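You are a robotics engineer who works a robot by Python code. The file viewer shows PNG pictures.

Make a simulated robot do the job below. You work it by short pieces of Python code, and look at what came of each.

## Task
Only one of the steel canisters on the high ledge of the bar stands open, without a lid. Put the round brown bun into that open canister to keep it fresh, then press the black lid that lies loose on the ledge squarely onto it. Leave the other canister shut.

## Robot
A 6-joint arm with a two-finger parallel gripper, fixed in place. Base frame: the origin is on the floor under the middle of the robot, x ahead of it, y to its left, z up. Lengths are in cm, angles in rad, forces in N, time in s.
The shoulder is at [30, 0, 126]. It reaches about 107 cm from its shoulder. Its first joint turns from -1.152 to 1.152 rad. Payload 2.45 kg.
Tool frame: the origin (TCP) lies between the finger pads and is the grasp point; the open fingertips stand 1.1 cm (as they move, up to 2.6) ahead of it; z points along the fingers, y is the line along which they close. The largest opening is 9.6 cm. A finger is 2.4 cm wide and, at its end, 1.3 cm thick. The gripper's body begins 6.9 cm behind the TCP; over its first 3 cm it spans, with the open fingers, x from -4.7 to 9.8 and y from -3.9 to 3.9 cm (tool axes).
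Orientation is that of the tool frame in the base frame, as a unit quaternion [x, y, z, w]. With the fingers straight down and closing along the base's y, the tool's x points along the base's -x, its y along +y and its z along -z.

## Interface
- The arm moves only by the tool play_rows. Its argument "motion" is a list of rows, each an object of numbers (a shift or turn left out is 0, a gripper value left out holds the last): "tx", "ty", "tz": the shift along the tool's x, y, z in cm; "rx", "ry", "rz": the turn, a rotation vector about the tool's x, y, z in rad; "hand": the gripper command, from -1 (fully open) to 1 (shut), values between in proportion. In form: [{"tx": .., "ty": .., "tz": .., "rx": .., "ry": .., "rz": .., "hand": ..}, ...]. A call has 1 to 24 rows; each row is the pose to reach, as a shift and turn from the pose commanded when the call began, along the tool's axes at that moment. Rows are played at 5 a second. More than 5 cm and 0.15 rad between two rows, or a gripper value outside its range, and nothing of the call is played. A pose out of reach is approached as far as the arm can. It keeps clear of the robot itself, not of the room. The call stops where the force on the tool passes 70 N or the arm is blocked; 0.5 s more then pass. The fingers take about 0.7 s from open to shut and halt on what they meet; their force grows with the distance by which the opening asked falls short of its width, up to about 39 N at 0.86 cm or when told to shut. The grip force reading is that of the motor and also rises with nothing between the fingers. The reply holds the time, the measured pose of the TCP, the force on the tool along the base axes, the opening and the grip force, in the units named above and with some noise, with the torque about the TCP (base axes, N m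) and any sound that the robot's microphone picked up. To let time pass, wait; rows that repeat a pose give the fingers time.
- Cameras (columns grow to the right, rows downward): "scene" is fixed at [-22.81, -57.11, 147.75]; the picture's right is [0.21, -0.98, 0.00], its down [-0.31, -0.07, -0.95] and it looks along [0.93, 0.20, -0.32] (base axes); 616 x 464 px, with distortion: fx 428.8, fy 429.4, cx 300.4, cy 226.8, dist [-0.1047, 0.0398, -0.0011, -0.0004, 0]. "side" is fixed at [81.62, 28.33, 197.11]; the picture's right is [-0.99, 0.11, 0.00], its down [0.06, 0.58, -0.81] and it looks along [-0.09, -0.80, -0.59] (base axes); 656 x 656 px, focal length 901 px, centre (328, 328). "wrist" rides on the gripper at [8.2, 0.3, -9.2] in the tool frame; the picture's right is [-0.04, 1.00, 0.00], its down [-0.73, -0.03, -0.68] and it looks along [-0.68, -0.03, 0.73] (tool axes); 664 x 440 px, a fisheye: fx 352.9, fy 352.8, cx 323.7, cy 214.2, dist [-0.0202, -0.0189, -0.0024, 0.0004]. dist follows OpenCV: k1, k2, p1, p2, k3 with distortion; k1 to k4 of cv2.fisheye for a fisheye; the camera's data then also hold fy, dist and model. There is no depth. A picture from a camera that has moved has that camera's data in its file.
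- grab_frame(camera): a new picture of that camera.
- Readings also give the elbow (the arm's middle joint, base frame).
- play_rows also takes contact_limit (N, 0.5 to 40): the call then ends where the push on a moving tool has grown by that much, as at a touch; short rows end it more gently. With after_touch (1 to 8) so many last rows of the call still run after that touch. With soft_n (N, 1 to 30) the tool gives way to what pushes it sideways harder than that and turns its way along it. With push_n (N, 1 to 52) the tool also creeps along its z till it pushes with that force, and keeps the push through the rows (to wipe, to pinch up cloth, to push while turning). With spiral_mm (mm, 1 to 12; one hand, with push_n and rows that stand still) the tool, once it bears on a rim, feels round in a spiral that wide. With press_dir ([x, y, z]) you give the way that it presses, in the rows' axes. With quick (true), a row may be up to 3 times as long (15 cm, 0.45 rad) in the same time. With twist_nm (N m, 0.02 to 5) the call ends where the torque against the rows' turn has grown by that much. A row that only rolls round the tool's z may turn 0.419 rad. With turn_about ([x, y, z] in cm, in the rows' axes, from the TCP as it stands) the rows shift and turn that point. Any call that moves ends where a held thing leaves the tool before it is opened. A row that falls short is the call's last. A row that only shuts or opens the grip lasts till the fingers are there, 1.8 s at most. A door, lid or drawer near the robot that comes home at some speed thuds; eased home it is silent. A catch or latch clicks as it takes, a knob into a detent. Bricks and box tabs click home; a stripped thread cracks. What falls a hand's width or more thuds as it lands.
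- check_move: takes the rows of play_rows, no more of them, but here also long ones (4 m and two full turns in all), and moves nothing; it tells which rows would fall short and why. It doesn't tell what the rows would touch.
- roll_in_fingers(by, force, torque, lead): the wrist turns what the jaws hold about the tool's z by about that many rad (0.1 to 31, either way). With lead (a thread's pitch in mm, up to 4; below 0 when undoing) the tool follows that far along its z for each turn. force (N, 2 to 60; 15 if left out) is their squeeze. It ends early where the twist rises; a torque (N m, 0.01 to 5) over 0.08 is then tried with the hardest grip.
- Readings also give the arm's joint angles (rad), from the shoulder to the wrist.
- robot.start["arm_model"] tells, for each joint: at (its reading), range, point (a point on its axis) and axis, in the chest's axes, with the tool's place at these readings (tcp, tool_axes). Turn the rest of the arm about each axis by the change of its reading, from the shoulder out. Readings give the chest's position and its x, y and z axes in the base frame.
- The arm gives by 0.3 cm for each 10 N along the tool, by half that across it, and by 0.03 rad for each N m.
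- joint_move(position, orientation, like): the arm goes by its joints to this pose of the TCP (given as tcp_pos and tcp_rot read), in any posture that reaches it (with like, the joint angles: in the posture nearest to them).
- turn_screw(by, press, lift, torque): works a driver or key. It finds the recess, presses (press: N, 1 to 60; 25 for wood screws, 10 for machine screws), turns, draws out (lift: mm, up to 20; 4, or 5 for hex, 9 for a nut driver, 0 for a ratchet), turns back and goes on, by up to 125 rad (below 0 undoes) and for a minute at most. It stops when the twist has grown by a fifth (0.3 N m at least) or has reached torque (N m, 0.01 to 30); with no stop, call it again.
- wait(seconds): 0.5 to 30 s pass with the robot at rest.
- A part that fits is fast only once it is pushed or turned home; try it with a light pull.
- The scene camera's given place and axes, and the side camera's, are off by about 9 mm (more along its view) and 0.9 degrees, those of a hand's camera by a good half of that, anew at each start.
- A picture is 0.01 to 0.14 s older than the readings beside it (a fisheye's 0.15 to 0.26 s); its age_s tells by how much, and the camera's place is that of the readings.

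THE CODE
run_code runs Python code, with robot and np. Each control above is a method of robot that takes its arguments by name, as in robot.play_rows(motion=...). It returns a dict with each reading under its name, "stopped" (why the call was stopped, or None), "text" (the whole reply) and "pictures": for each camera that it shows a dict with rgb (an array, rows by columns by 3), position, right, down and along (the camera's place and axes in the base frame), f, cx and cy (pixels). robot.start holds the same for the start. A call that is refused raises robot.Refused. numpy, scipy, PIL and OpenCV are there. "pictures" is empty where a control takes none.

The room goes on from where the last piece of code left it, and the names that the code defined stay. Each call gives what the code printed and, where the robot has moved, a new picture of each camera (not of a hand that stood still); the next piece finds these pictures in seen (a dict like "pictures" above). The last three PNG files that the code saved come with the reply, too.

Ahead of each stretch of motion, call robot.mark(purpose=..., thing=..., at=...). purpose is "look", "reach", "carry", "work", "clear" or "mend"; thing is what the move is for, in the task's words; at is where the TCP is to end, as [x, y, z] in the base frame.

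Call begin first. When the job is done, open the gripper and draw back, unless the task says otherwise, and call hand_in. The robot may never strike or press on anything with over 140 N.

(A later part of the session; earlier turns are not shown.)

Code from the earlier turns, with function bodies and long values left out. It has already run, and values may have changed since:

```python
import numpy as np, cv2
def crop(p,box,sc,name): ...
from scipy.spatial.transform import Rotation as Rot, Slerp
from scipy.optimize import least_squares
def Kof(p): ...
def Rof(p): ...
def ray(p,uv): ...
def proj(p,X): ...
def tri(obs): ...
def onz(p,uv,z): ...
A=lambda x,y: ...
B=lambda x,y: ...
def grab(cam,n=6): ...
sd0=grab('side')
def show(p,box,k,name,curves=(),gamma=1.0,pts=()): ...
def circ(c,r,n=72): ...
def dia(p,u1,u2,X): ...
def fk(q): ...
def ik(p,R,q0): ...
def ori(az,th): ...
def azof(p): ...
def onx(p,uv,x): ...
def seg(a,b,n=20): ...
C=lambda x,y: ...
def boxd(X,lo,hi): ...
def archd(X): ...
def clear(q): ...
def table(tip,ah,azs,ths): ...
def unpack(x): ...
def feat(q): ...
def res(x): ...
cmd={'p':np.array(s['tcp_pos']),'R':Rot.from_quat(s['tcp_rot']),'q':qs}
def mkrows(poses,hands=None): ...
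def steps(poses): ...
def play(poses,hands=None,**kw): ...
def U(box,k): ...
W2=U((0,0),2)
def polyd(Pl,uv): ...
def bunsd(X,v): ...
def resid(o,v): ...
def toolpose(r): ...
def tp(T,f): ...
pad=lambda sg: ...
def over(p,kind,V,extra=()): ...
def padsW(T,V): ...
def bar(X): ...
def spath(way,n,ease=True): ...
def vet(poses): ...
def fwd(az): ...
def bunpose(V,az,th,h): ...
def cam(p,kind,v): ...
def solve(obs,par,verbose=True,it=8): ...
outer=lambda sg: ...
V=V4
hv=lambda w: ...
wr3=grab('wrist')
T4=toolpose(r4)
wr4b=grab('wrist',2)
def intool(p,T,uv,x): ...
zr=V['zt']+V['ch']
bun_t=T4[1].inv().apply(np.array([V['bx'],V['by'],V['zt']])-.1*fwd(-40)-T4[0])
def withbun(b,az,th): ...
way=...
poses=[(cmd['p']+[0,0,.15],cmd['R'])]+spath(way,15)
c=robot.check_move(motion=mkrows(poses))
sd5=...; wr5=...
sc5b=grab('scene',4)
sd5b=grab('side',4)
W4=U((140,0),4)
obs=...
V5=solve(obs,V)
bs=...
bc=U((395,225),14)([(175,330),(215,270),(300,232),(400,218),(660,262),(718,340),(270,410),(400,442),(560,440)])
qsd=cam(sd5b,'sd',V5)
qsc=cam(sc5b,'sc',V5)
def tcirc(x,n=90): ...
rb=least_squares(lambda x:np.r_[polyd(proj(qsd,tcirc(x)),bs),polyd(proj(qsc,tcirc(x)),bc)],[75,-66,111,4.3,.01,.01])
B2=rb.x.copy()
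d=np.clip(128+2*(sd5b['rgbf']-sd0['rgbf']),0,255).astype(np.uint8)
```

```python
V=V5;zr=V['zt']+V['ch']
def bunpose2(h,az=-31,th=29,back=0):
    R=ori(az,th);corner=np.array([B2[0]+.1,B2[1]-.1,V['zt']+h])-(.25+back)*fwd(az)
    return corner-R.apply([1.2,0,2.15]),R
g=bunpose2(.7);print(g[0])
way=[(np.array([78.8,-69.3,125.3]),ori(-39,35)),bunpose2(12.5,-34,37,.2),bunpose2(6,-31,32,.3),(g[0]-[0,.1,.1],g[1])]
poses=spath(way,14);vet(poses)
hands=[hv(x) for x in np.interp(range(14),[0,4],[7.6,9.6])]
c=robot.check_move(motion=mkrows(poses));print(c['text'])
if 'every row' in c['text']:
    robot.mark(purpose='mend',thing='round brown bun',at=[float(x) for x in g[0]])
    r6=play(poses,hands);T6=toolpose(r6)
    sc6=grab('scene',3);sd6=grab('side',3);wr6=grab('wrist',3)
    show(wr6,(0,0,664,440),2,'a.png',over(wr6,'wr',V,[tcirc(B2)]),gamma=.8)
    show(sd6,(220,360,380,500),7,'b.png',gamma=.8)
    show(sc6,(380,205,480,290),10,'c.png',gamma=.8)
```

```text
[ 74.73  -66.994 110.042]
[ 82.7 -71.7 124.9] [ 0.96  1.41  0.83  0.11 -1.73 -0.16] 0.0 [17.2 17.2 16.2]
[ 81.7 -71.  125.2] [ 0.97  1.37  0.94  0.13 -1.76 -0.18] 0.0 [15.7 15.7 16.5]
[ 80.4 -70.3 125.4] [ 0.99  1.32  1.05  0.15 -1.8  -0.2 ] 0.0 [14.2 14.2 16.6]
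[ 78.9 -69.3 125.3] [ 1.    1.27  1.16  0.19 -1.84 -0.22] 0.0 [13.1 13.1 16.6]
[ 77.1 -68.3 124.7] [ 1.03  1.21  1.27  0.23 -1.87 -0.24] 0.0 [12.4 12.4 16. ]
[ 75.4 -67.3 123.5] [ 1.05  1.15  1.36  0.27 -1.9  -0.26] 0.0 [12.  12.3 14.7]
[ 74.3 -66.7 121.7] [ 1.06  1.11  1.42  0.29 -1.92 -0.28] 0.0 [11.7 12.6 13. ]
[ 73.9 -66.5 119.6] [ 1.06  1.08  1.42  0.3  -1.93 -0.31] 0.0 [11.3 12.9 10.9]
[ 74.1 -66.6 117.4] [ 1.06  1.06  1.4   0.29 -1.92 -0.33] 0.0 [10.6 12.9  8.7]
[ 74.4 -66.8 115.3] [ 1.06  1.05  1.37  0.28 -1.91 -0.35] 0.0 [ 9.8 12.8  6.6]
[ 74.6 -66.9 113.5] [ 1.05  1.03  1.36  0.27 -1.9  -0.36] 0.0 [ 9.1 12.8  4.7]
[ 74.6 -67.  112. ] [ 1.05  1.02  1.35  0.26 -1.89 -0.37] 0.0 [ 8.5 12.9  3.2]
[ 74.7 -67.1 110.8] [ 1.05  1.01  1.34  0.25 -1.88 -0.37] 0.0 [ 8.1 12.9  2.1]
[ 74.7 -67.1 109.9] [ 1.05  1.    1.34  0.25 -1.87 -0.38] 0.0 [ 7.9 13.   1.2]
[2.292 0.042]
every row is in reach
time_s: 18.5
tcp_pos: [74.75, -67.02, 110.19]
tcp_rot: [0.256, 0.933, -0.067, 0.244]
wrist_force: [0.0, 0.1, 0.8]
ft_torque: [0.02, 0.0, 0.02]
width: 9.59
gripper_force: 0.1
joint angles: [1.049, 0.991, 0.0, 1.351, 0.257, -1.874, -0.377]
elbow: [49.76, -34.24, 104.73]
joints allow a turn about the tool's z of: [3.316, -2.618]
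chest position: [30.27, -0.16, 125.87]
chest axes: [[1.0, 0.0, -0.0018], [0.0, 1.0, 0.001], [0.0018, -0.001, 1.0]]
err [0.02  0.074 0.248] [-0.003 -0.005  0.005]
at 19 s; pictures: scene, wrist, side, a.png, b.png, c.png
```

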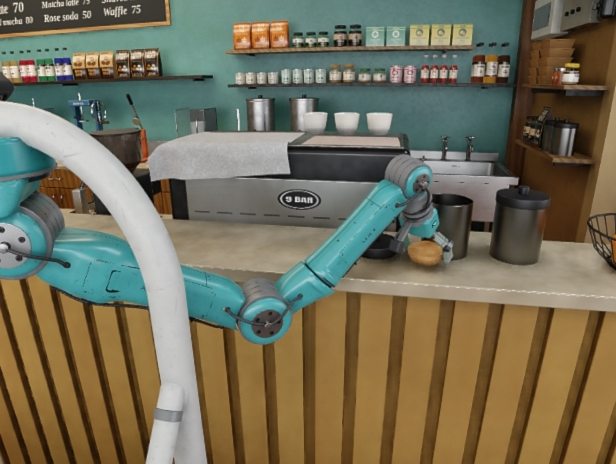

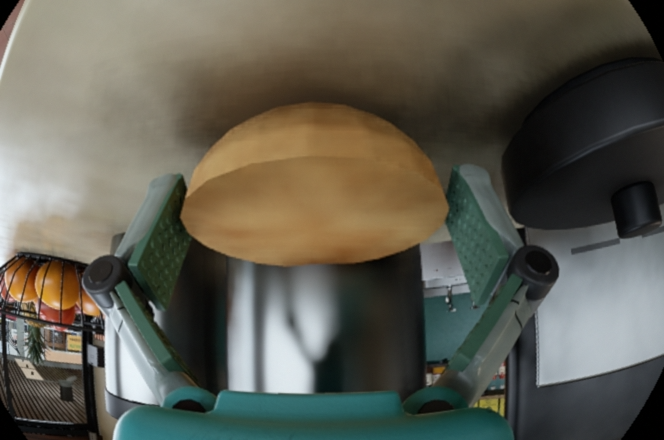

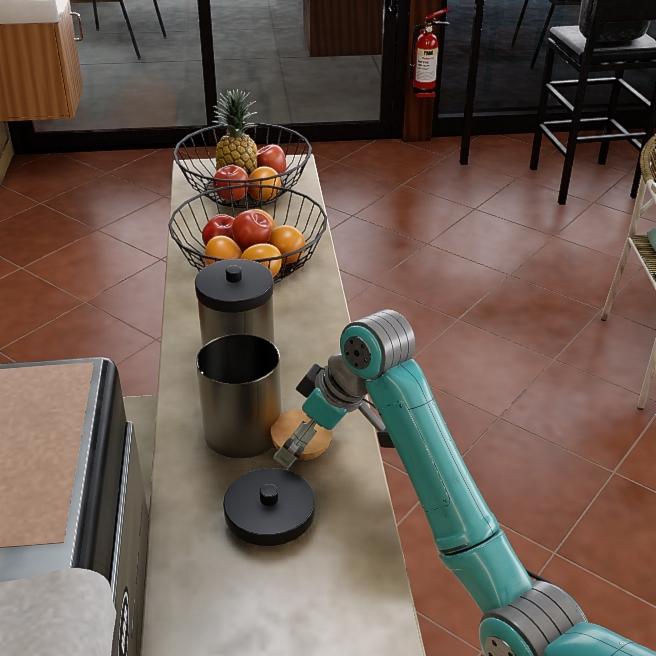

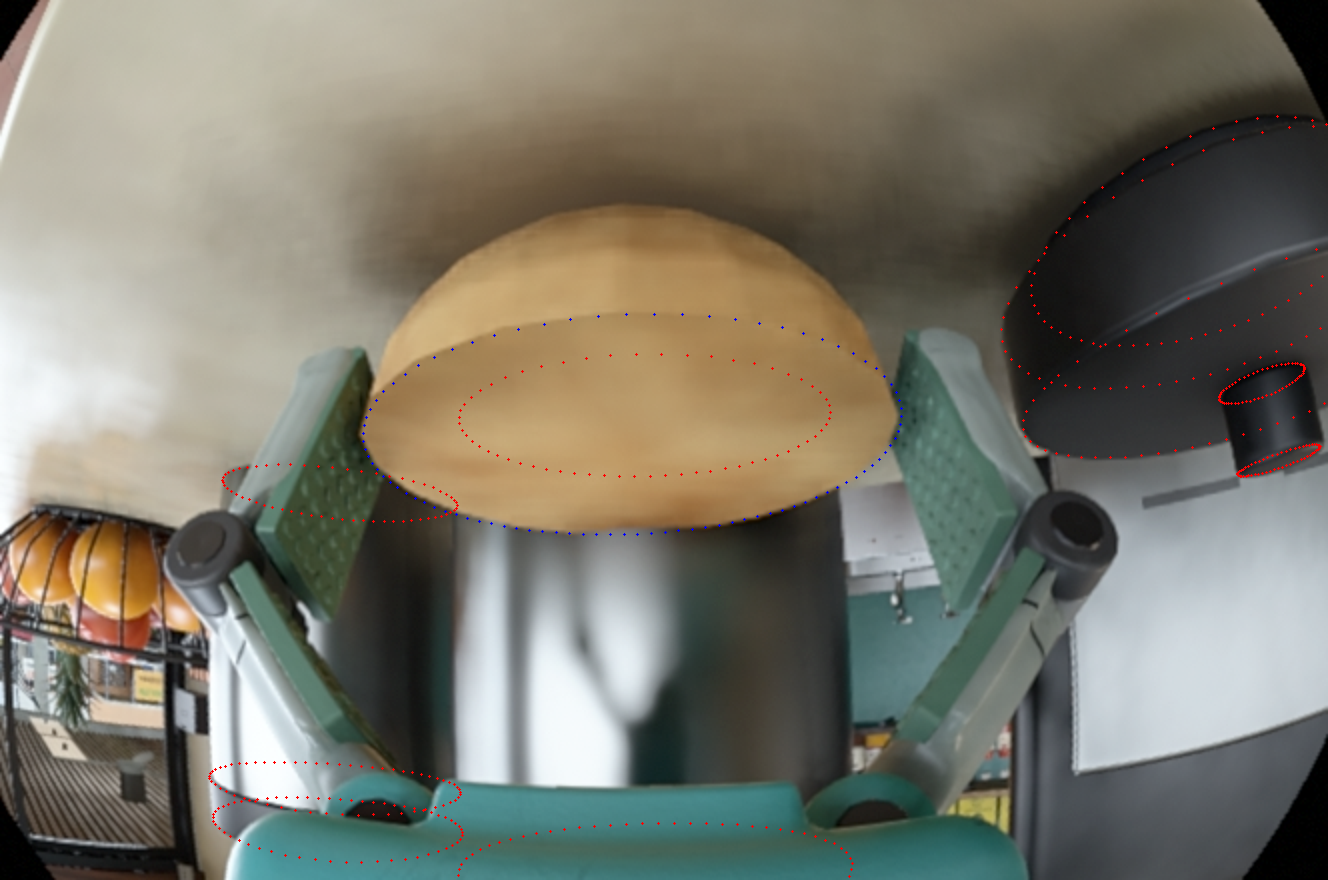

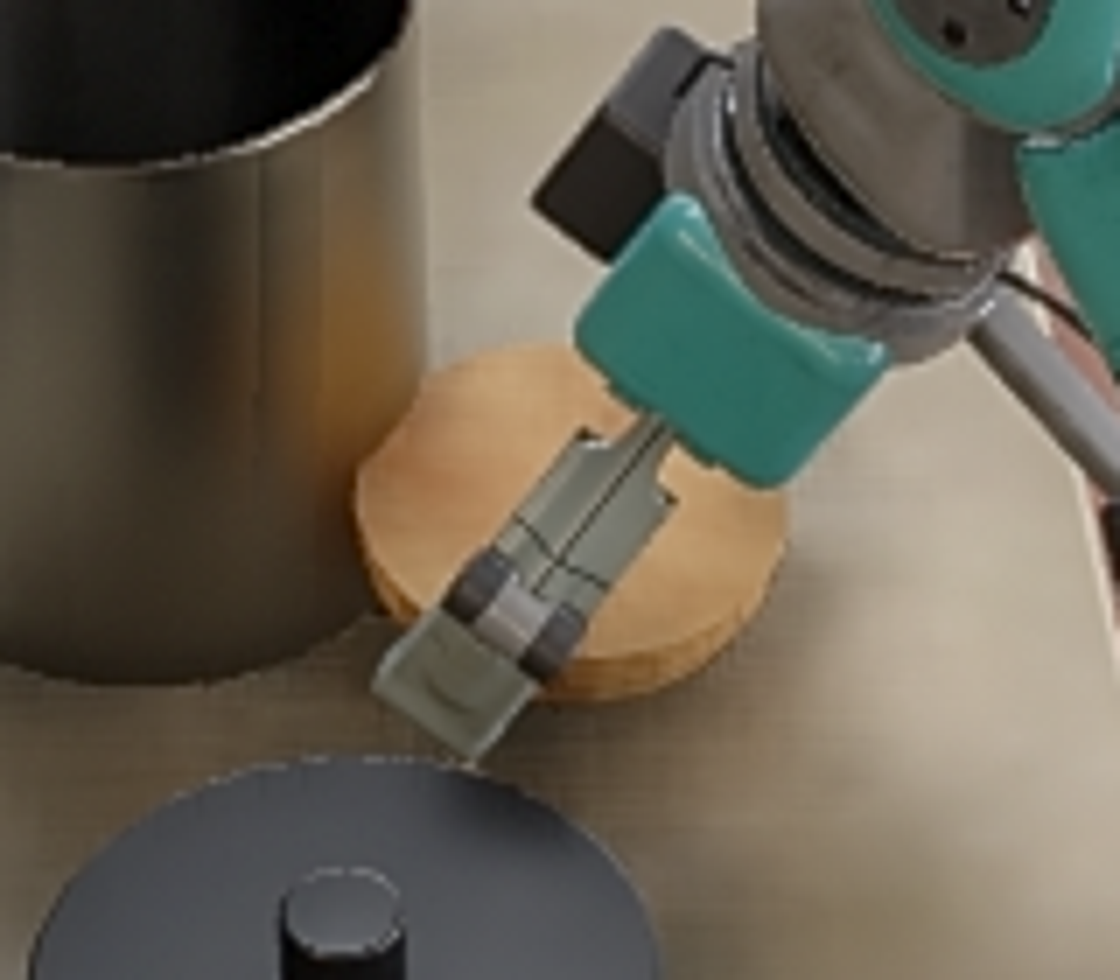

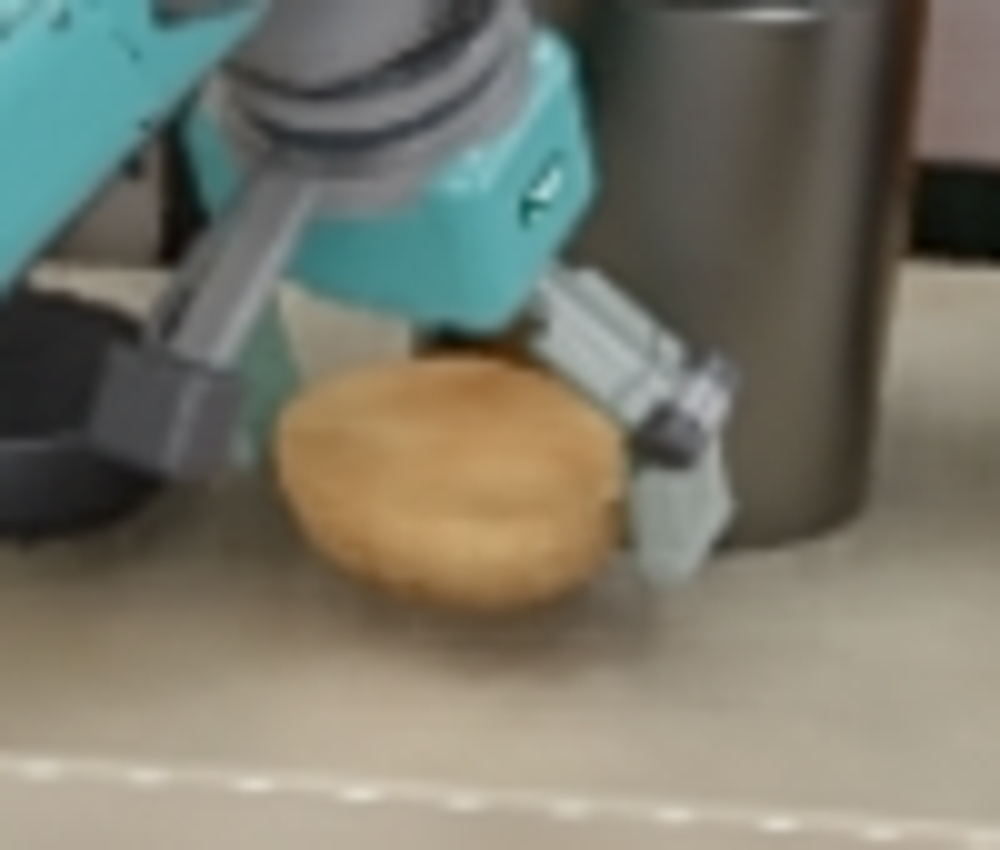

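```python
here=(cmd['p'],cmd['R'])
r7=play([here]*3,[hv(6.7)]*3);T7=toolpose(r7)
sc7=grab('scene',3);sd7=grab('side',3);wr7=grab('wrist',3)
show(wr7,(80,40,580,340),2.4,'a.png',[(proj(cam(wr7,'wr',V),tcirc(B2)),'blue')],gamma=.8)
show(sd7,(220,360,380,500),7,'b.png',[(proj(qsd,tcirc(B2)),'blue')],gamma=.8)
show(sc7,(380,205,480,290),10,'c.png',gamma=.8)
```

```text
time_s: 19.9
tcp_pos: [74.67, -67.05, 110.18]
tcp_rot: [0.258, 0.934, -0.065, 0.24]
wrist_force: [0.1, 0.6, 0.0]
mean force: [-0.09, -0.05, 0.18]
ft_torque: [0.03, 0.02, -0.04]
width: 6.71
gripper_force: 1.0
joint angles: [1.049, 1.0, 0.0, 1.34, 0.251, -1.881, -0.377]
elbow: [49.75, -34.43, 105.38]
joints allow a turn about the tool's z of: [3.316, -2.618]
chest position: [30.27, -0.16, 125.87]
chest axes: [[1.0, 0.0, -0.0018], [0.0, 1.0, 0.001], [0.0018, -0.001, 1.0]]
err [-0.06   0.044  0.238] [0.004 0.002 0.003]
at 20 s; pictures: scene, wrist, side, a.png, b.png, c.png
```

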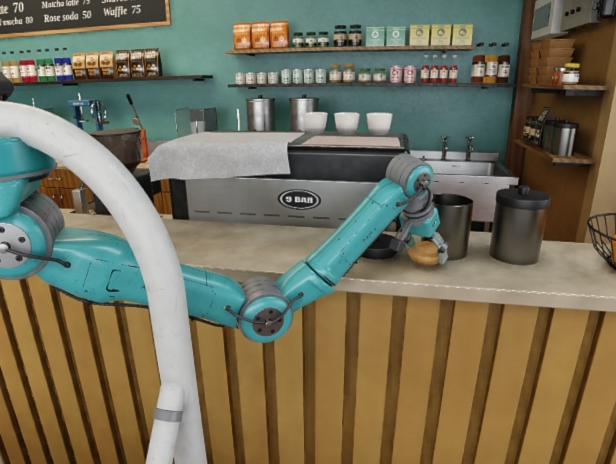

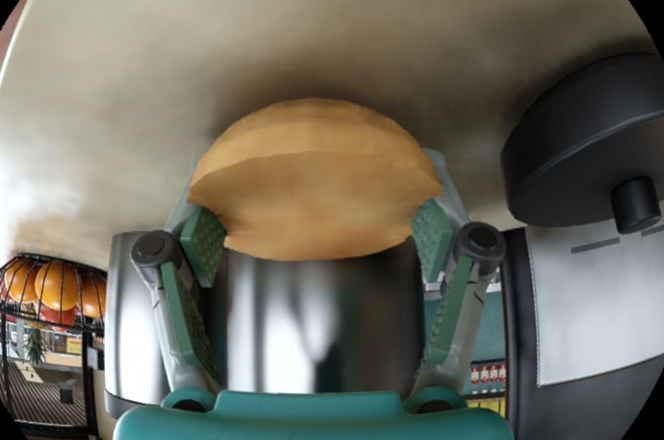

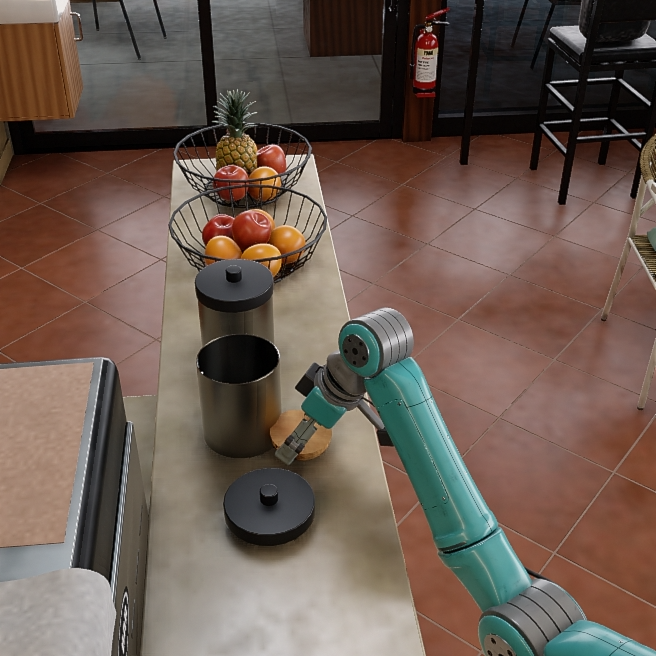

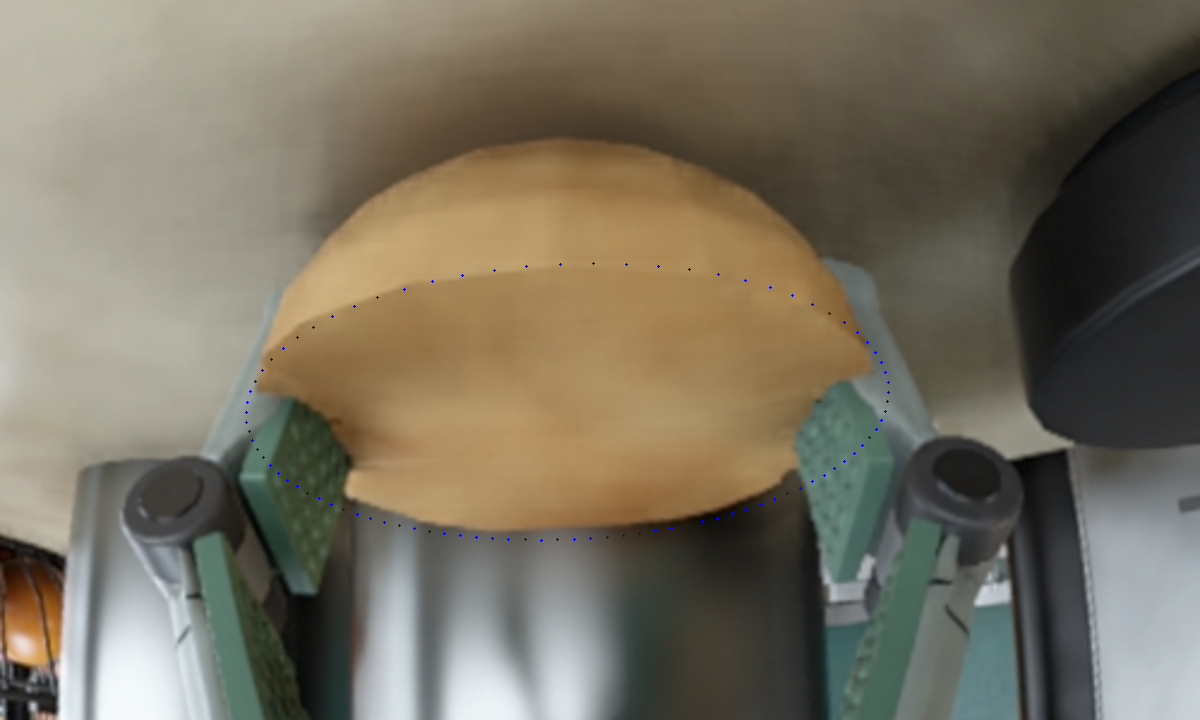

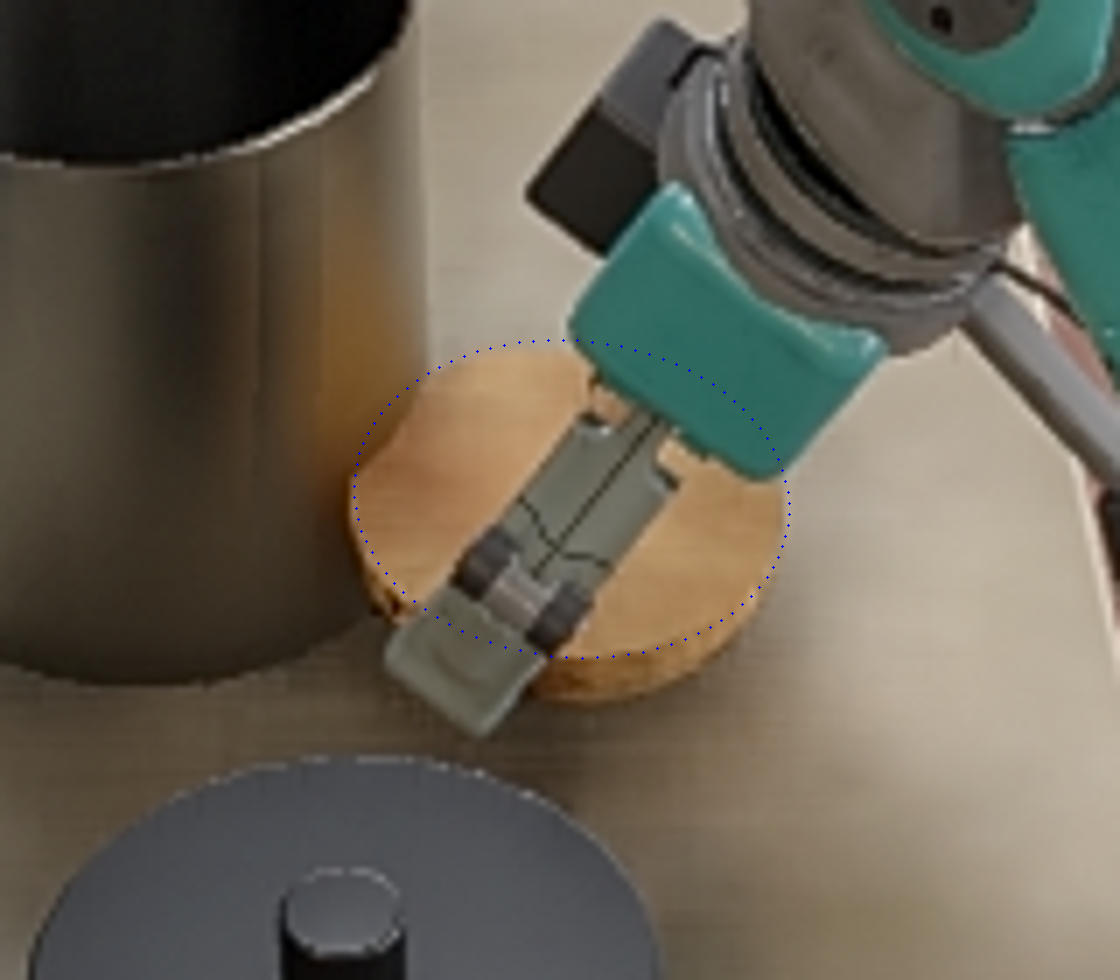

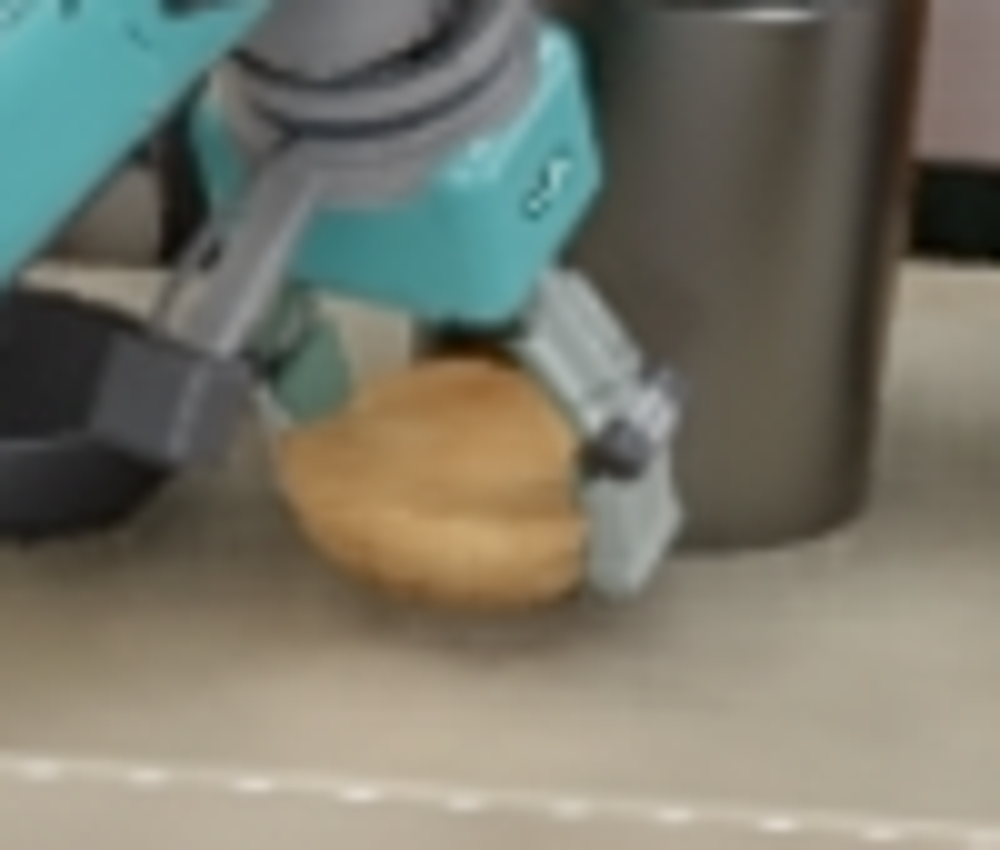

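```python
r8=play([here]*3,[hv(6.0)]*3);T8=toolpose(r8)
wr8=grab('wrist',2)
show(wr8,(80,40,580,340),2.4,'a.png',[(proj(cam(wr8,'wr',V),tcirc(B2)),'blue')],gamma=.8)
```

```text
time_s: 21.1
tcp_pos: [74.71, -67.0, 110.14]
tcp_rot: [0.258, 0.934, -0.065, 0.239]
wrist_force: [-0.7, 0.3, 0.6]
mean force: [-0.33, 0.08, 0.28]
ft_torque: [0.02, 0.0, 0.0]
width: 5.93
gripper_force: 1.1
joint angles: [1.047, 0.998, 0.0, 1.34, 0.25, -1.881, -0.377]
elbow: [49.75, -34.43, 105.38]
joints allow a turn about the tool's z of: [3.316, -2.618]
chest position: [30.27, -0.16, 125.87]
chest axes: [[1.0, 0.0, -0.0018], [0.0, 1.0, 0.001], [0.0018, -0.001, 1.0]]
err [-0.02   0.094  0.198] [0.005 0.004 0.003]
at 21 s; pictures: scene, wrist, side, a.png
```

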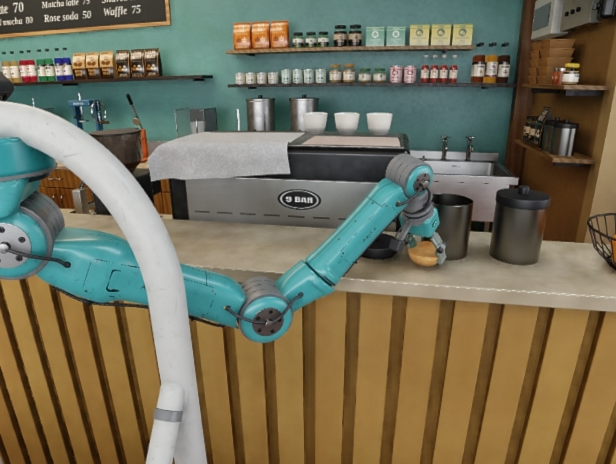

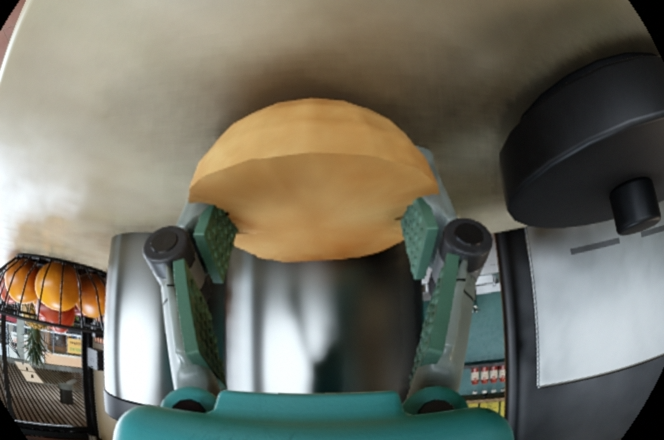

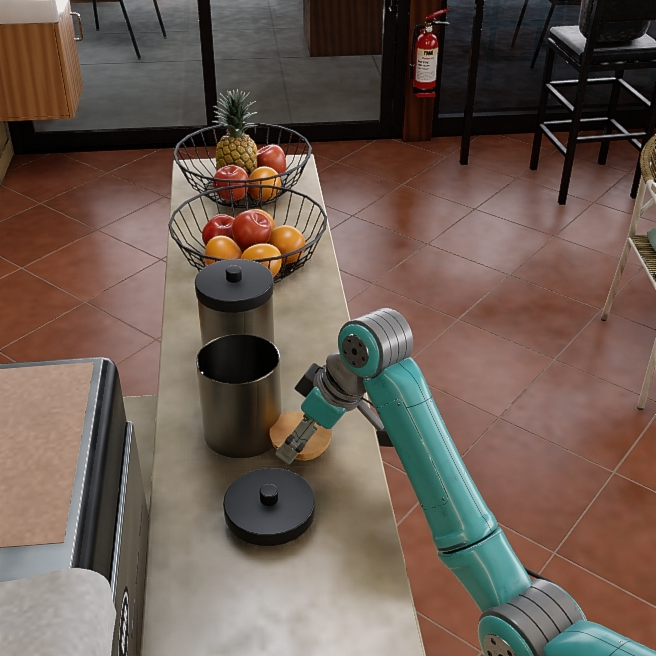

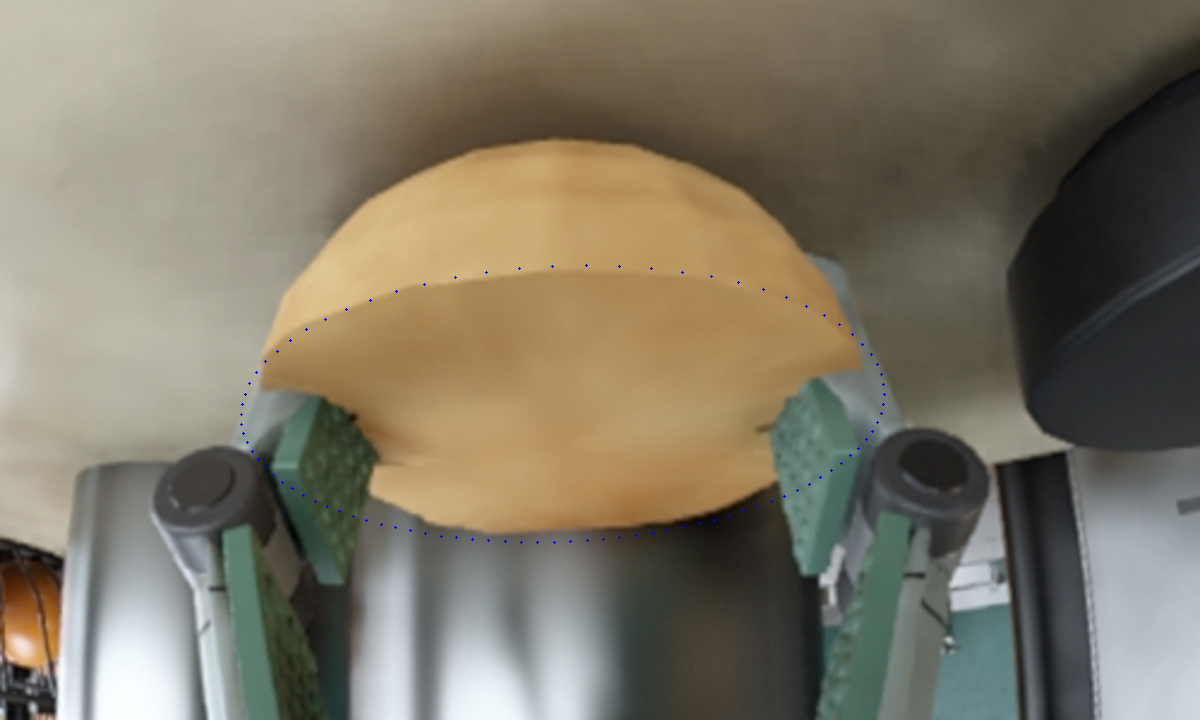

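```python
p0=cmd['p'].copy();f31=fwd(-31)
way=[(p0+[0,0,1.2]-.7*f31,ori(-31,29.5)),(p0+[0,0,4.5]-1.6*f31,ori(-32,31))]
poses=spath(way,6);vet(poses)
robot.mark(purpose='carry',thing='round brown bun',at=[float(x) for x in way[-1][0]])
r9=play(poses);T9=toolpose(r9)
sc9=grab('scene',3);sd9=grab('side',3);wr9=grab('wrist',3)
show(wr9,(80,40,580,340),2.4,'a.png',[(proj(cam(wr8,'wr',V),tcirc(B2)),'blue')],gamma=.8)
show(sc9,(370,195,470,280),10,'c.png',gamma=.8)
```

```text
[ 74.5 -67.  110.4] [ 1.05  1.    1.35  0.25 -1.88 -0.38] 0.0 [ 8.1 13.1  1.7]
[ 74.1 -66.7 111.1] [ 1.05  1.    1.36  0.26 -1.9  -0.37] 0.0 [ 8.4 13.2  2.4]
[ 73.8 -66.5 112.1] [ 1.06  1.    1.38  0.26 -1.91 -0.36] 0.0 [ 8.8 13.2  3.4]
[ 73.6 -66.4 113.1] [ 1.06  1.01  1.4   0.27 -1.92 -0.36] 0.0 [ 9.2 13.2  4.4]
[ 73.4 -66.3 113.9] [ 1.06  1.02  1.4   0.27 -1.93 -0.35] 0.0 [ 9.5 13.2  5.2]
[ 73.4 -66.3 114.4] [ 1.06  1.02  1.41  0.27 -1.94 -0.34] 0.0 [ 9.7 13.2  5.7]
[1.043 0.01 ]
time_s: 22.8
tcp_pos: [73.33, -66.25, 114.64]
tcp_rot: [0.265, 0.927, -0.073, 0.255]
wrist_force: [0.1, -1.1, -0.6]
ft_torque: [0.0, -0.03, 0.01]
width: 5.93
gripper_force: 0.1
joint angles: [1.061, 1.026, 0.0, 1.412, 0.271, -1.946, -0.344]
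elbow: [49.42, -35.39, 106.39]
joints allow a turn about the tool's z of: [3.316, -2.618]
chest position: [30.27, -0.16, 125.87]
chest axes: [[1.0, 0.0, -0.0018], [0.0, 1.0, 0.001], [0.0018, -0.001, 1.0]]
err [-0.028  0.02   0.198] [0.002 0.004 0.002]
at 23 s; pictures: scene, wrist, side, a.png, c.png
```

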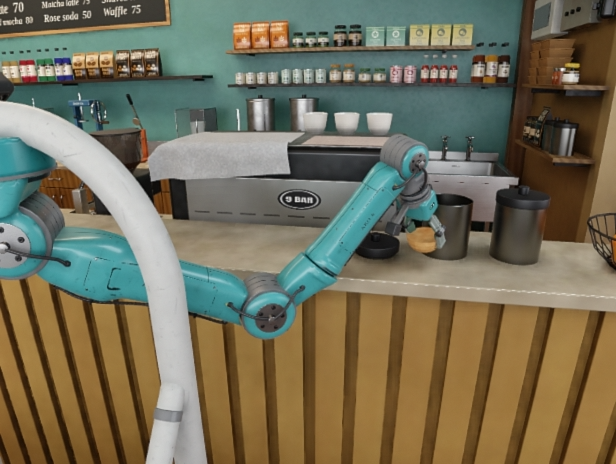

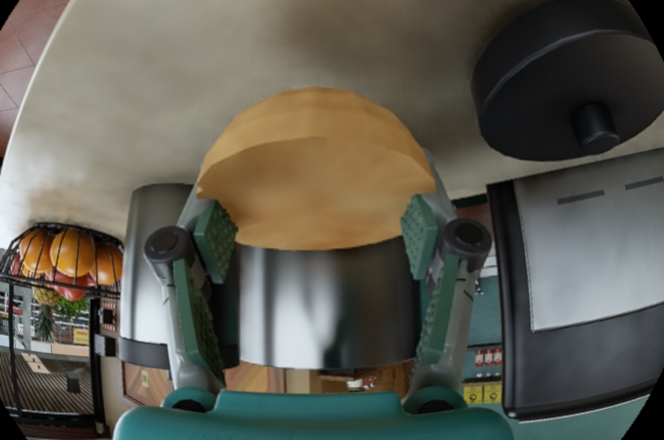

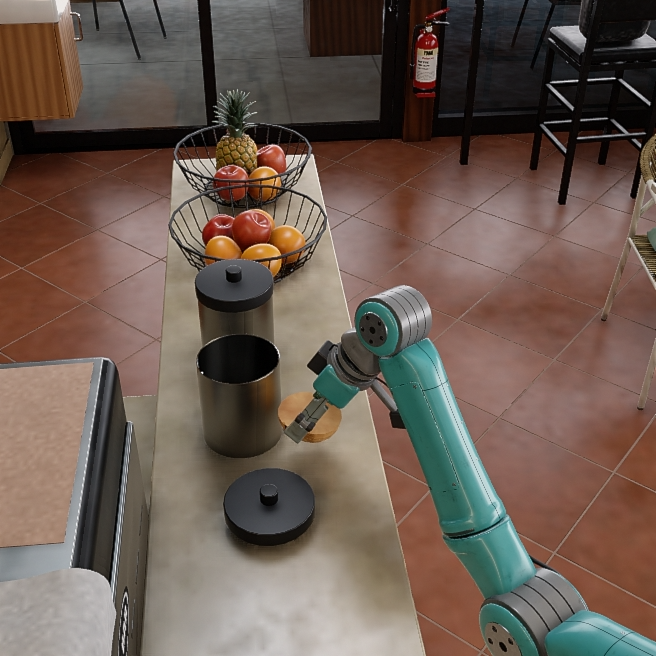

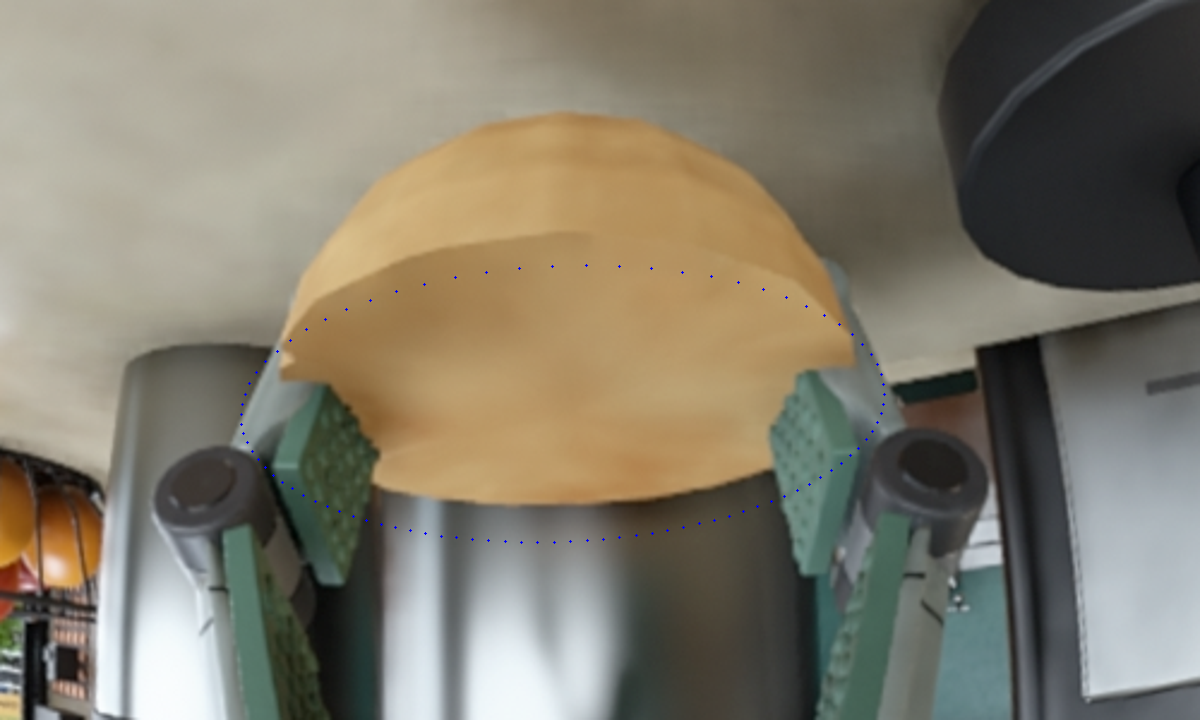

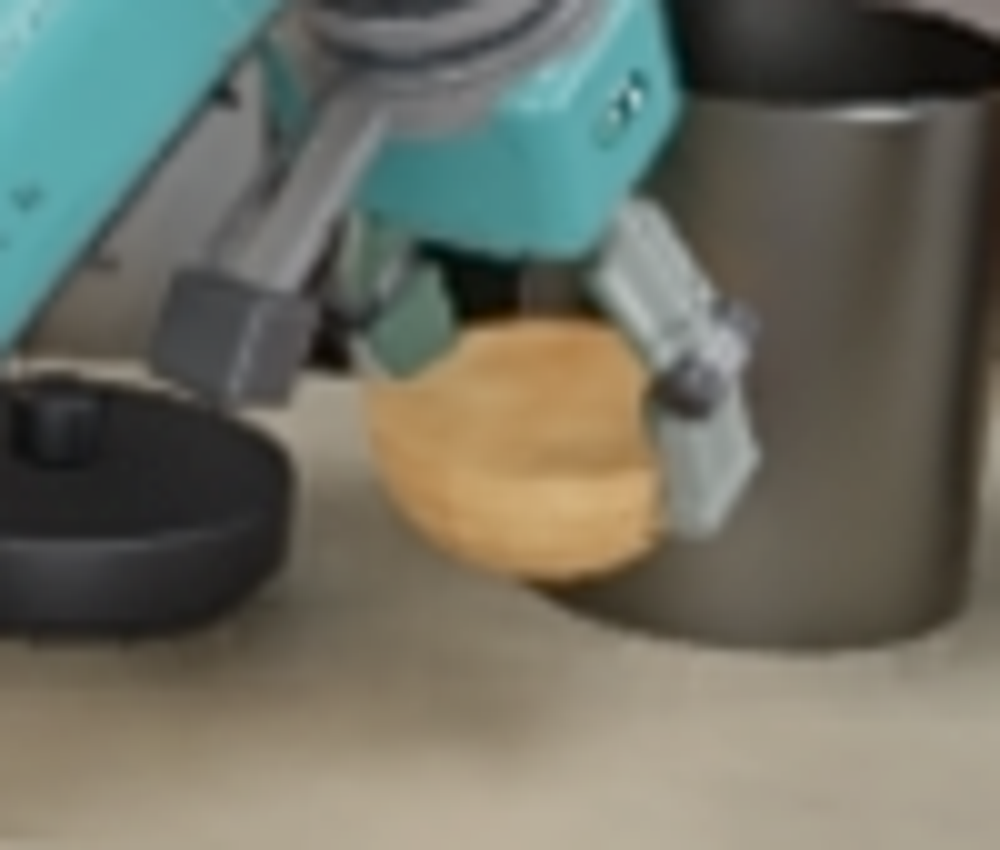

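```python
cxy=np.array([V['cx'],V['cy'],0]);Z=np.array([0,0,1.])
way=[(np.array([73.3,-66.4,121.5]),ori(-37,36.5)),(np.array([75.3,-67.6,125.8]),ori(-41,37)),(np.array([79.8,-70.1,126.7]),ori(-45,31.5)),(cxy-.5*fwd(-35)+124.2*Z,ori(-48,25.5)),(cxy+121.6*Z,ori(-48,23)),(cxy+[0,-.05,zr-1.25],ori(-48,21.5))]
poses=spath(way,19);vet(poses)
c=robot.check_move(motion=mkrows(poses));print(c['text'])
if 'every row' in c['text']:
    robot.mark(purpose='carry',thing='round brown bun',at=[float(x) for x in way[-1][0]])
    r10=play(poses,[hv(5.55)]*len(poses));T10=toolpose(r10)
    sc10=grab('scene',3);sd10=grab('side',3);wr10=grab('wrist',3)
    show(wr10,(0,0,664,440),2,'a.png',over(wr10,'wr',V),gamma=.8)
    show(sd10,(170,270,330,430),7,'b.png',gamma=.7)
    show(sc10,(390,140,510,270),8,'c.png',gamma=.8)
```

```text
[ 73.3 -66.2 115.1] [ 1.06  1.03  1.42  0.27 -1.94 -0.33] 0.0 [ 9.9 13.2  6.4]
[ 73.2 -66.2 116. ] [ 1.06  1.03  1.43  0.27 -1.94 -0.32] 0.0 [10.2 13.1  7.3]
[ 73.1 -66.2 117.1] [ 1.06  1.04  1.44  0.27 -1.94 -0.31] 0.0 [10.5 13.1  8.3]
[ 73.1 -66.2 118.3] [ 1.06  1.05  1.45  0.27 -1.94 -0.29] 0.0 [10.9 13.   9.6]
[ 73.1 -66.3 119.8] [ 1.06  1.07  1.46  0.27 -1.94 -0.27] 0.0 [11.2 12.9 11. ]
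[ 73.3 -66.4 121.4] [ 1.06  1.09  1.45  0.26 -1.94 -0.25] 0.0 [11.5 12.7 12.6]
[ 73.7 -66.6 123.1] [ 1.05  1.12  1.44  0.25 -1.93 -0.22] 0.0 [11.8 12.4 14.3]
[ 74.4 -67.1 124.7] [ 1.04  1.16  1.4   0.22 -1.93 -0.2 ] 0.0 [12.1 12.3 15.9]
[ 75.5 -67.7 126. ] [ 1.03  1.2   1.34  0.19 -1.91 -0.18] 0.0 [12.4 12.4 17.2]
[ 77.  -68.6 126.7] [ 1.01  1.25  1.24  0.16 -1.89 -0.17] 0.0 [12.9 12.9 18. ]
[ 78.7 -69.5 126.9] [ 0.99  1.31  1.12  0.13 -1.86 -0.15] 0.0 [14.1 14.1 18.2]
[ 80.3 -70.4 126.5] [ 0.97  1.36  0.99  0.09 -1.82 -0.13] 0.0 [15.6 15.6 17.8]
[ 81.7 -71.1 125.7] [ 0.96  1.42  0.85  0.07 -1.78 -0.11] 0.0 [17.4 17.4 17. ]
[ 82.7 -71.6 124.5] [ 0.95  1.46  0.73  0.05 -1.74 -0.09] 0.0 [18.9 18.9 15.8]
[ 83.1 -71.8 123.1] [ 0.95  1.47  0.66  0.04 -1.72 -0.09] 0.0 [19.6 19.6 14.5]
[ 83.2 -71.9 121.9] [ 0.94  1.47  0.63  0.04 -1.7  -0.09] 0.0 [19.6 19.6 13.2]
[ 83.2 -72.  120.8] [ 0.94  1.47  0.62  0.04 -1.7  -0.09] 0.0 [19.3 19.3 12.1]
[ 83.2 -72.  119.9] [ 0.94  1.46  0.61  0.04 -1.69 -0.09] 0.0 [19.  19.  11.3]
[ 83.2 -72.  119.2] [ 0.94  1.45  0.61  0.04 -1.69 -0.09] 0.0 [18.7 18.8 10.6]
[1.925 0.052]
every row is in reach
time_s: 27.0
tcp_pos: [83.06, -71.79, 119.33]
tcp_rot: [0.401, 0.897, -0.077, 0.17]
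wrist_force: [0.8, 0.5, -0.4]
ft_torque: [0.02, -0.05, -0.02]
width: 5.55
gripper_force: 0.7
joint angles: [0.944, 1.438, 0.0, 0.653, 0.037, -1.716, -0.091]
elbow: [55.93, -36.05, 124.44]
joints allow a turn about the tool's z of: [2.967, -2.793]
chest position: [30.29, -0.17, 125.87]
chest axes: [[1.0, 0.0, -0.0019], [0.0, 1.0, 0.0011], [0.0019, -0.0011, 1.0]]
err [-0.14   0.206  0.1  ] [-0.001  0.001 -0.003]
at 27 s; pictures: scene, wrist, side, a.png, b.png, c.png
```

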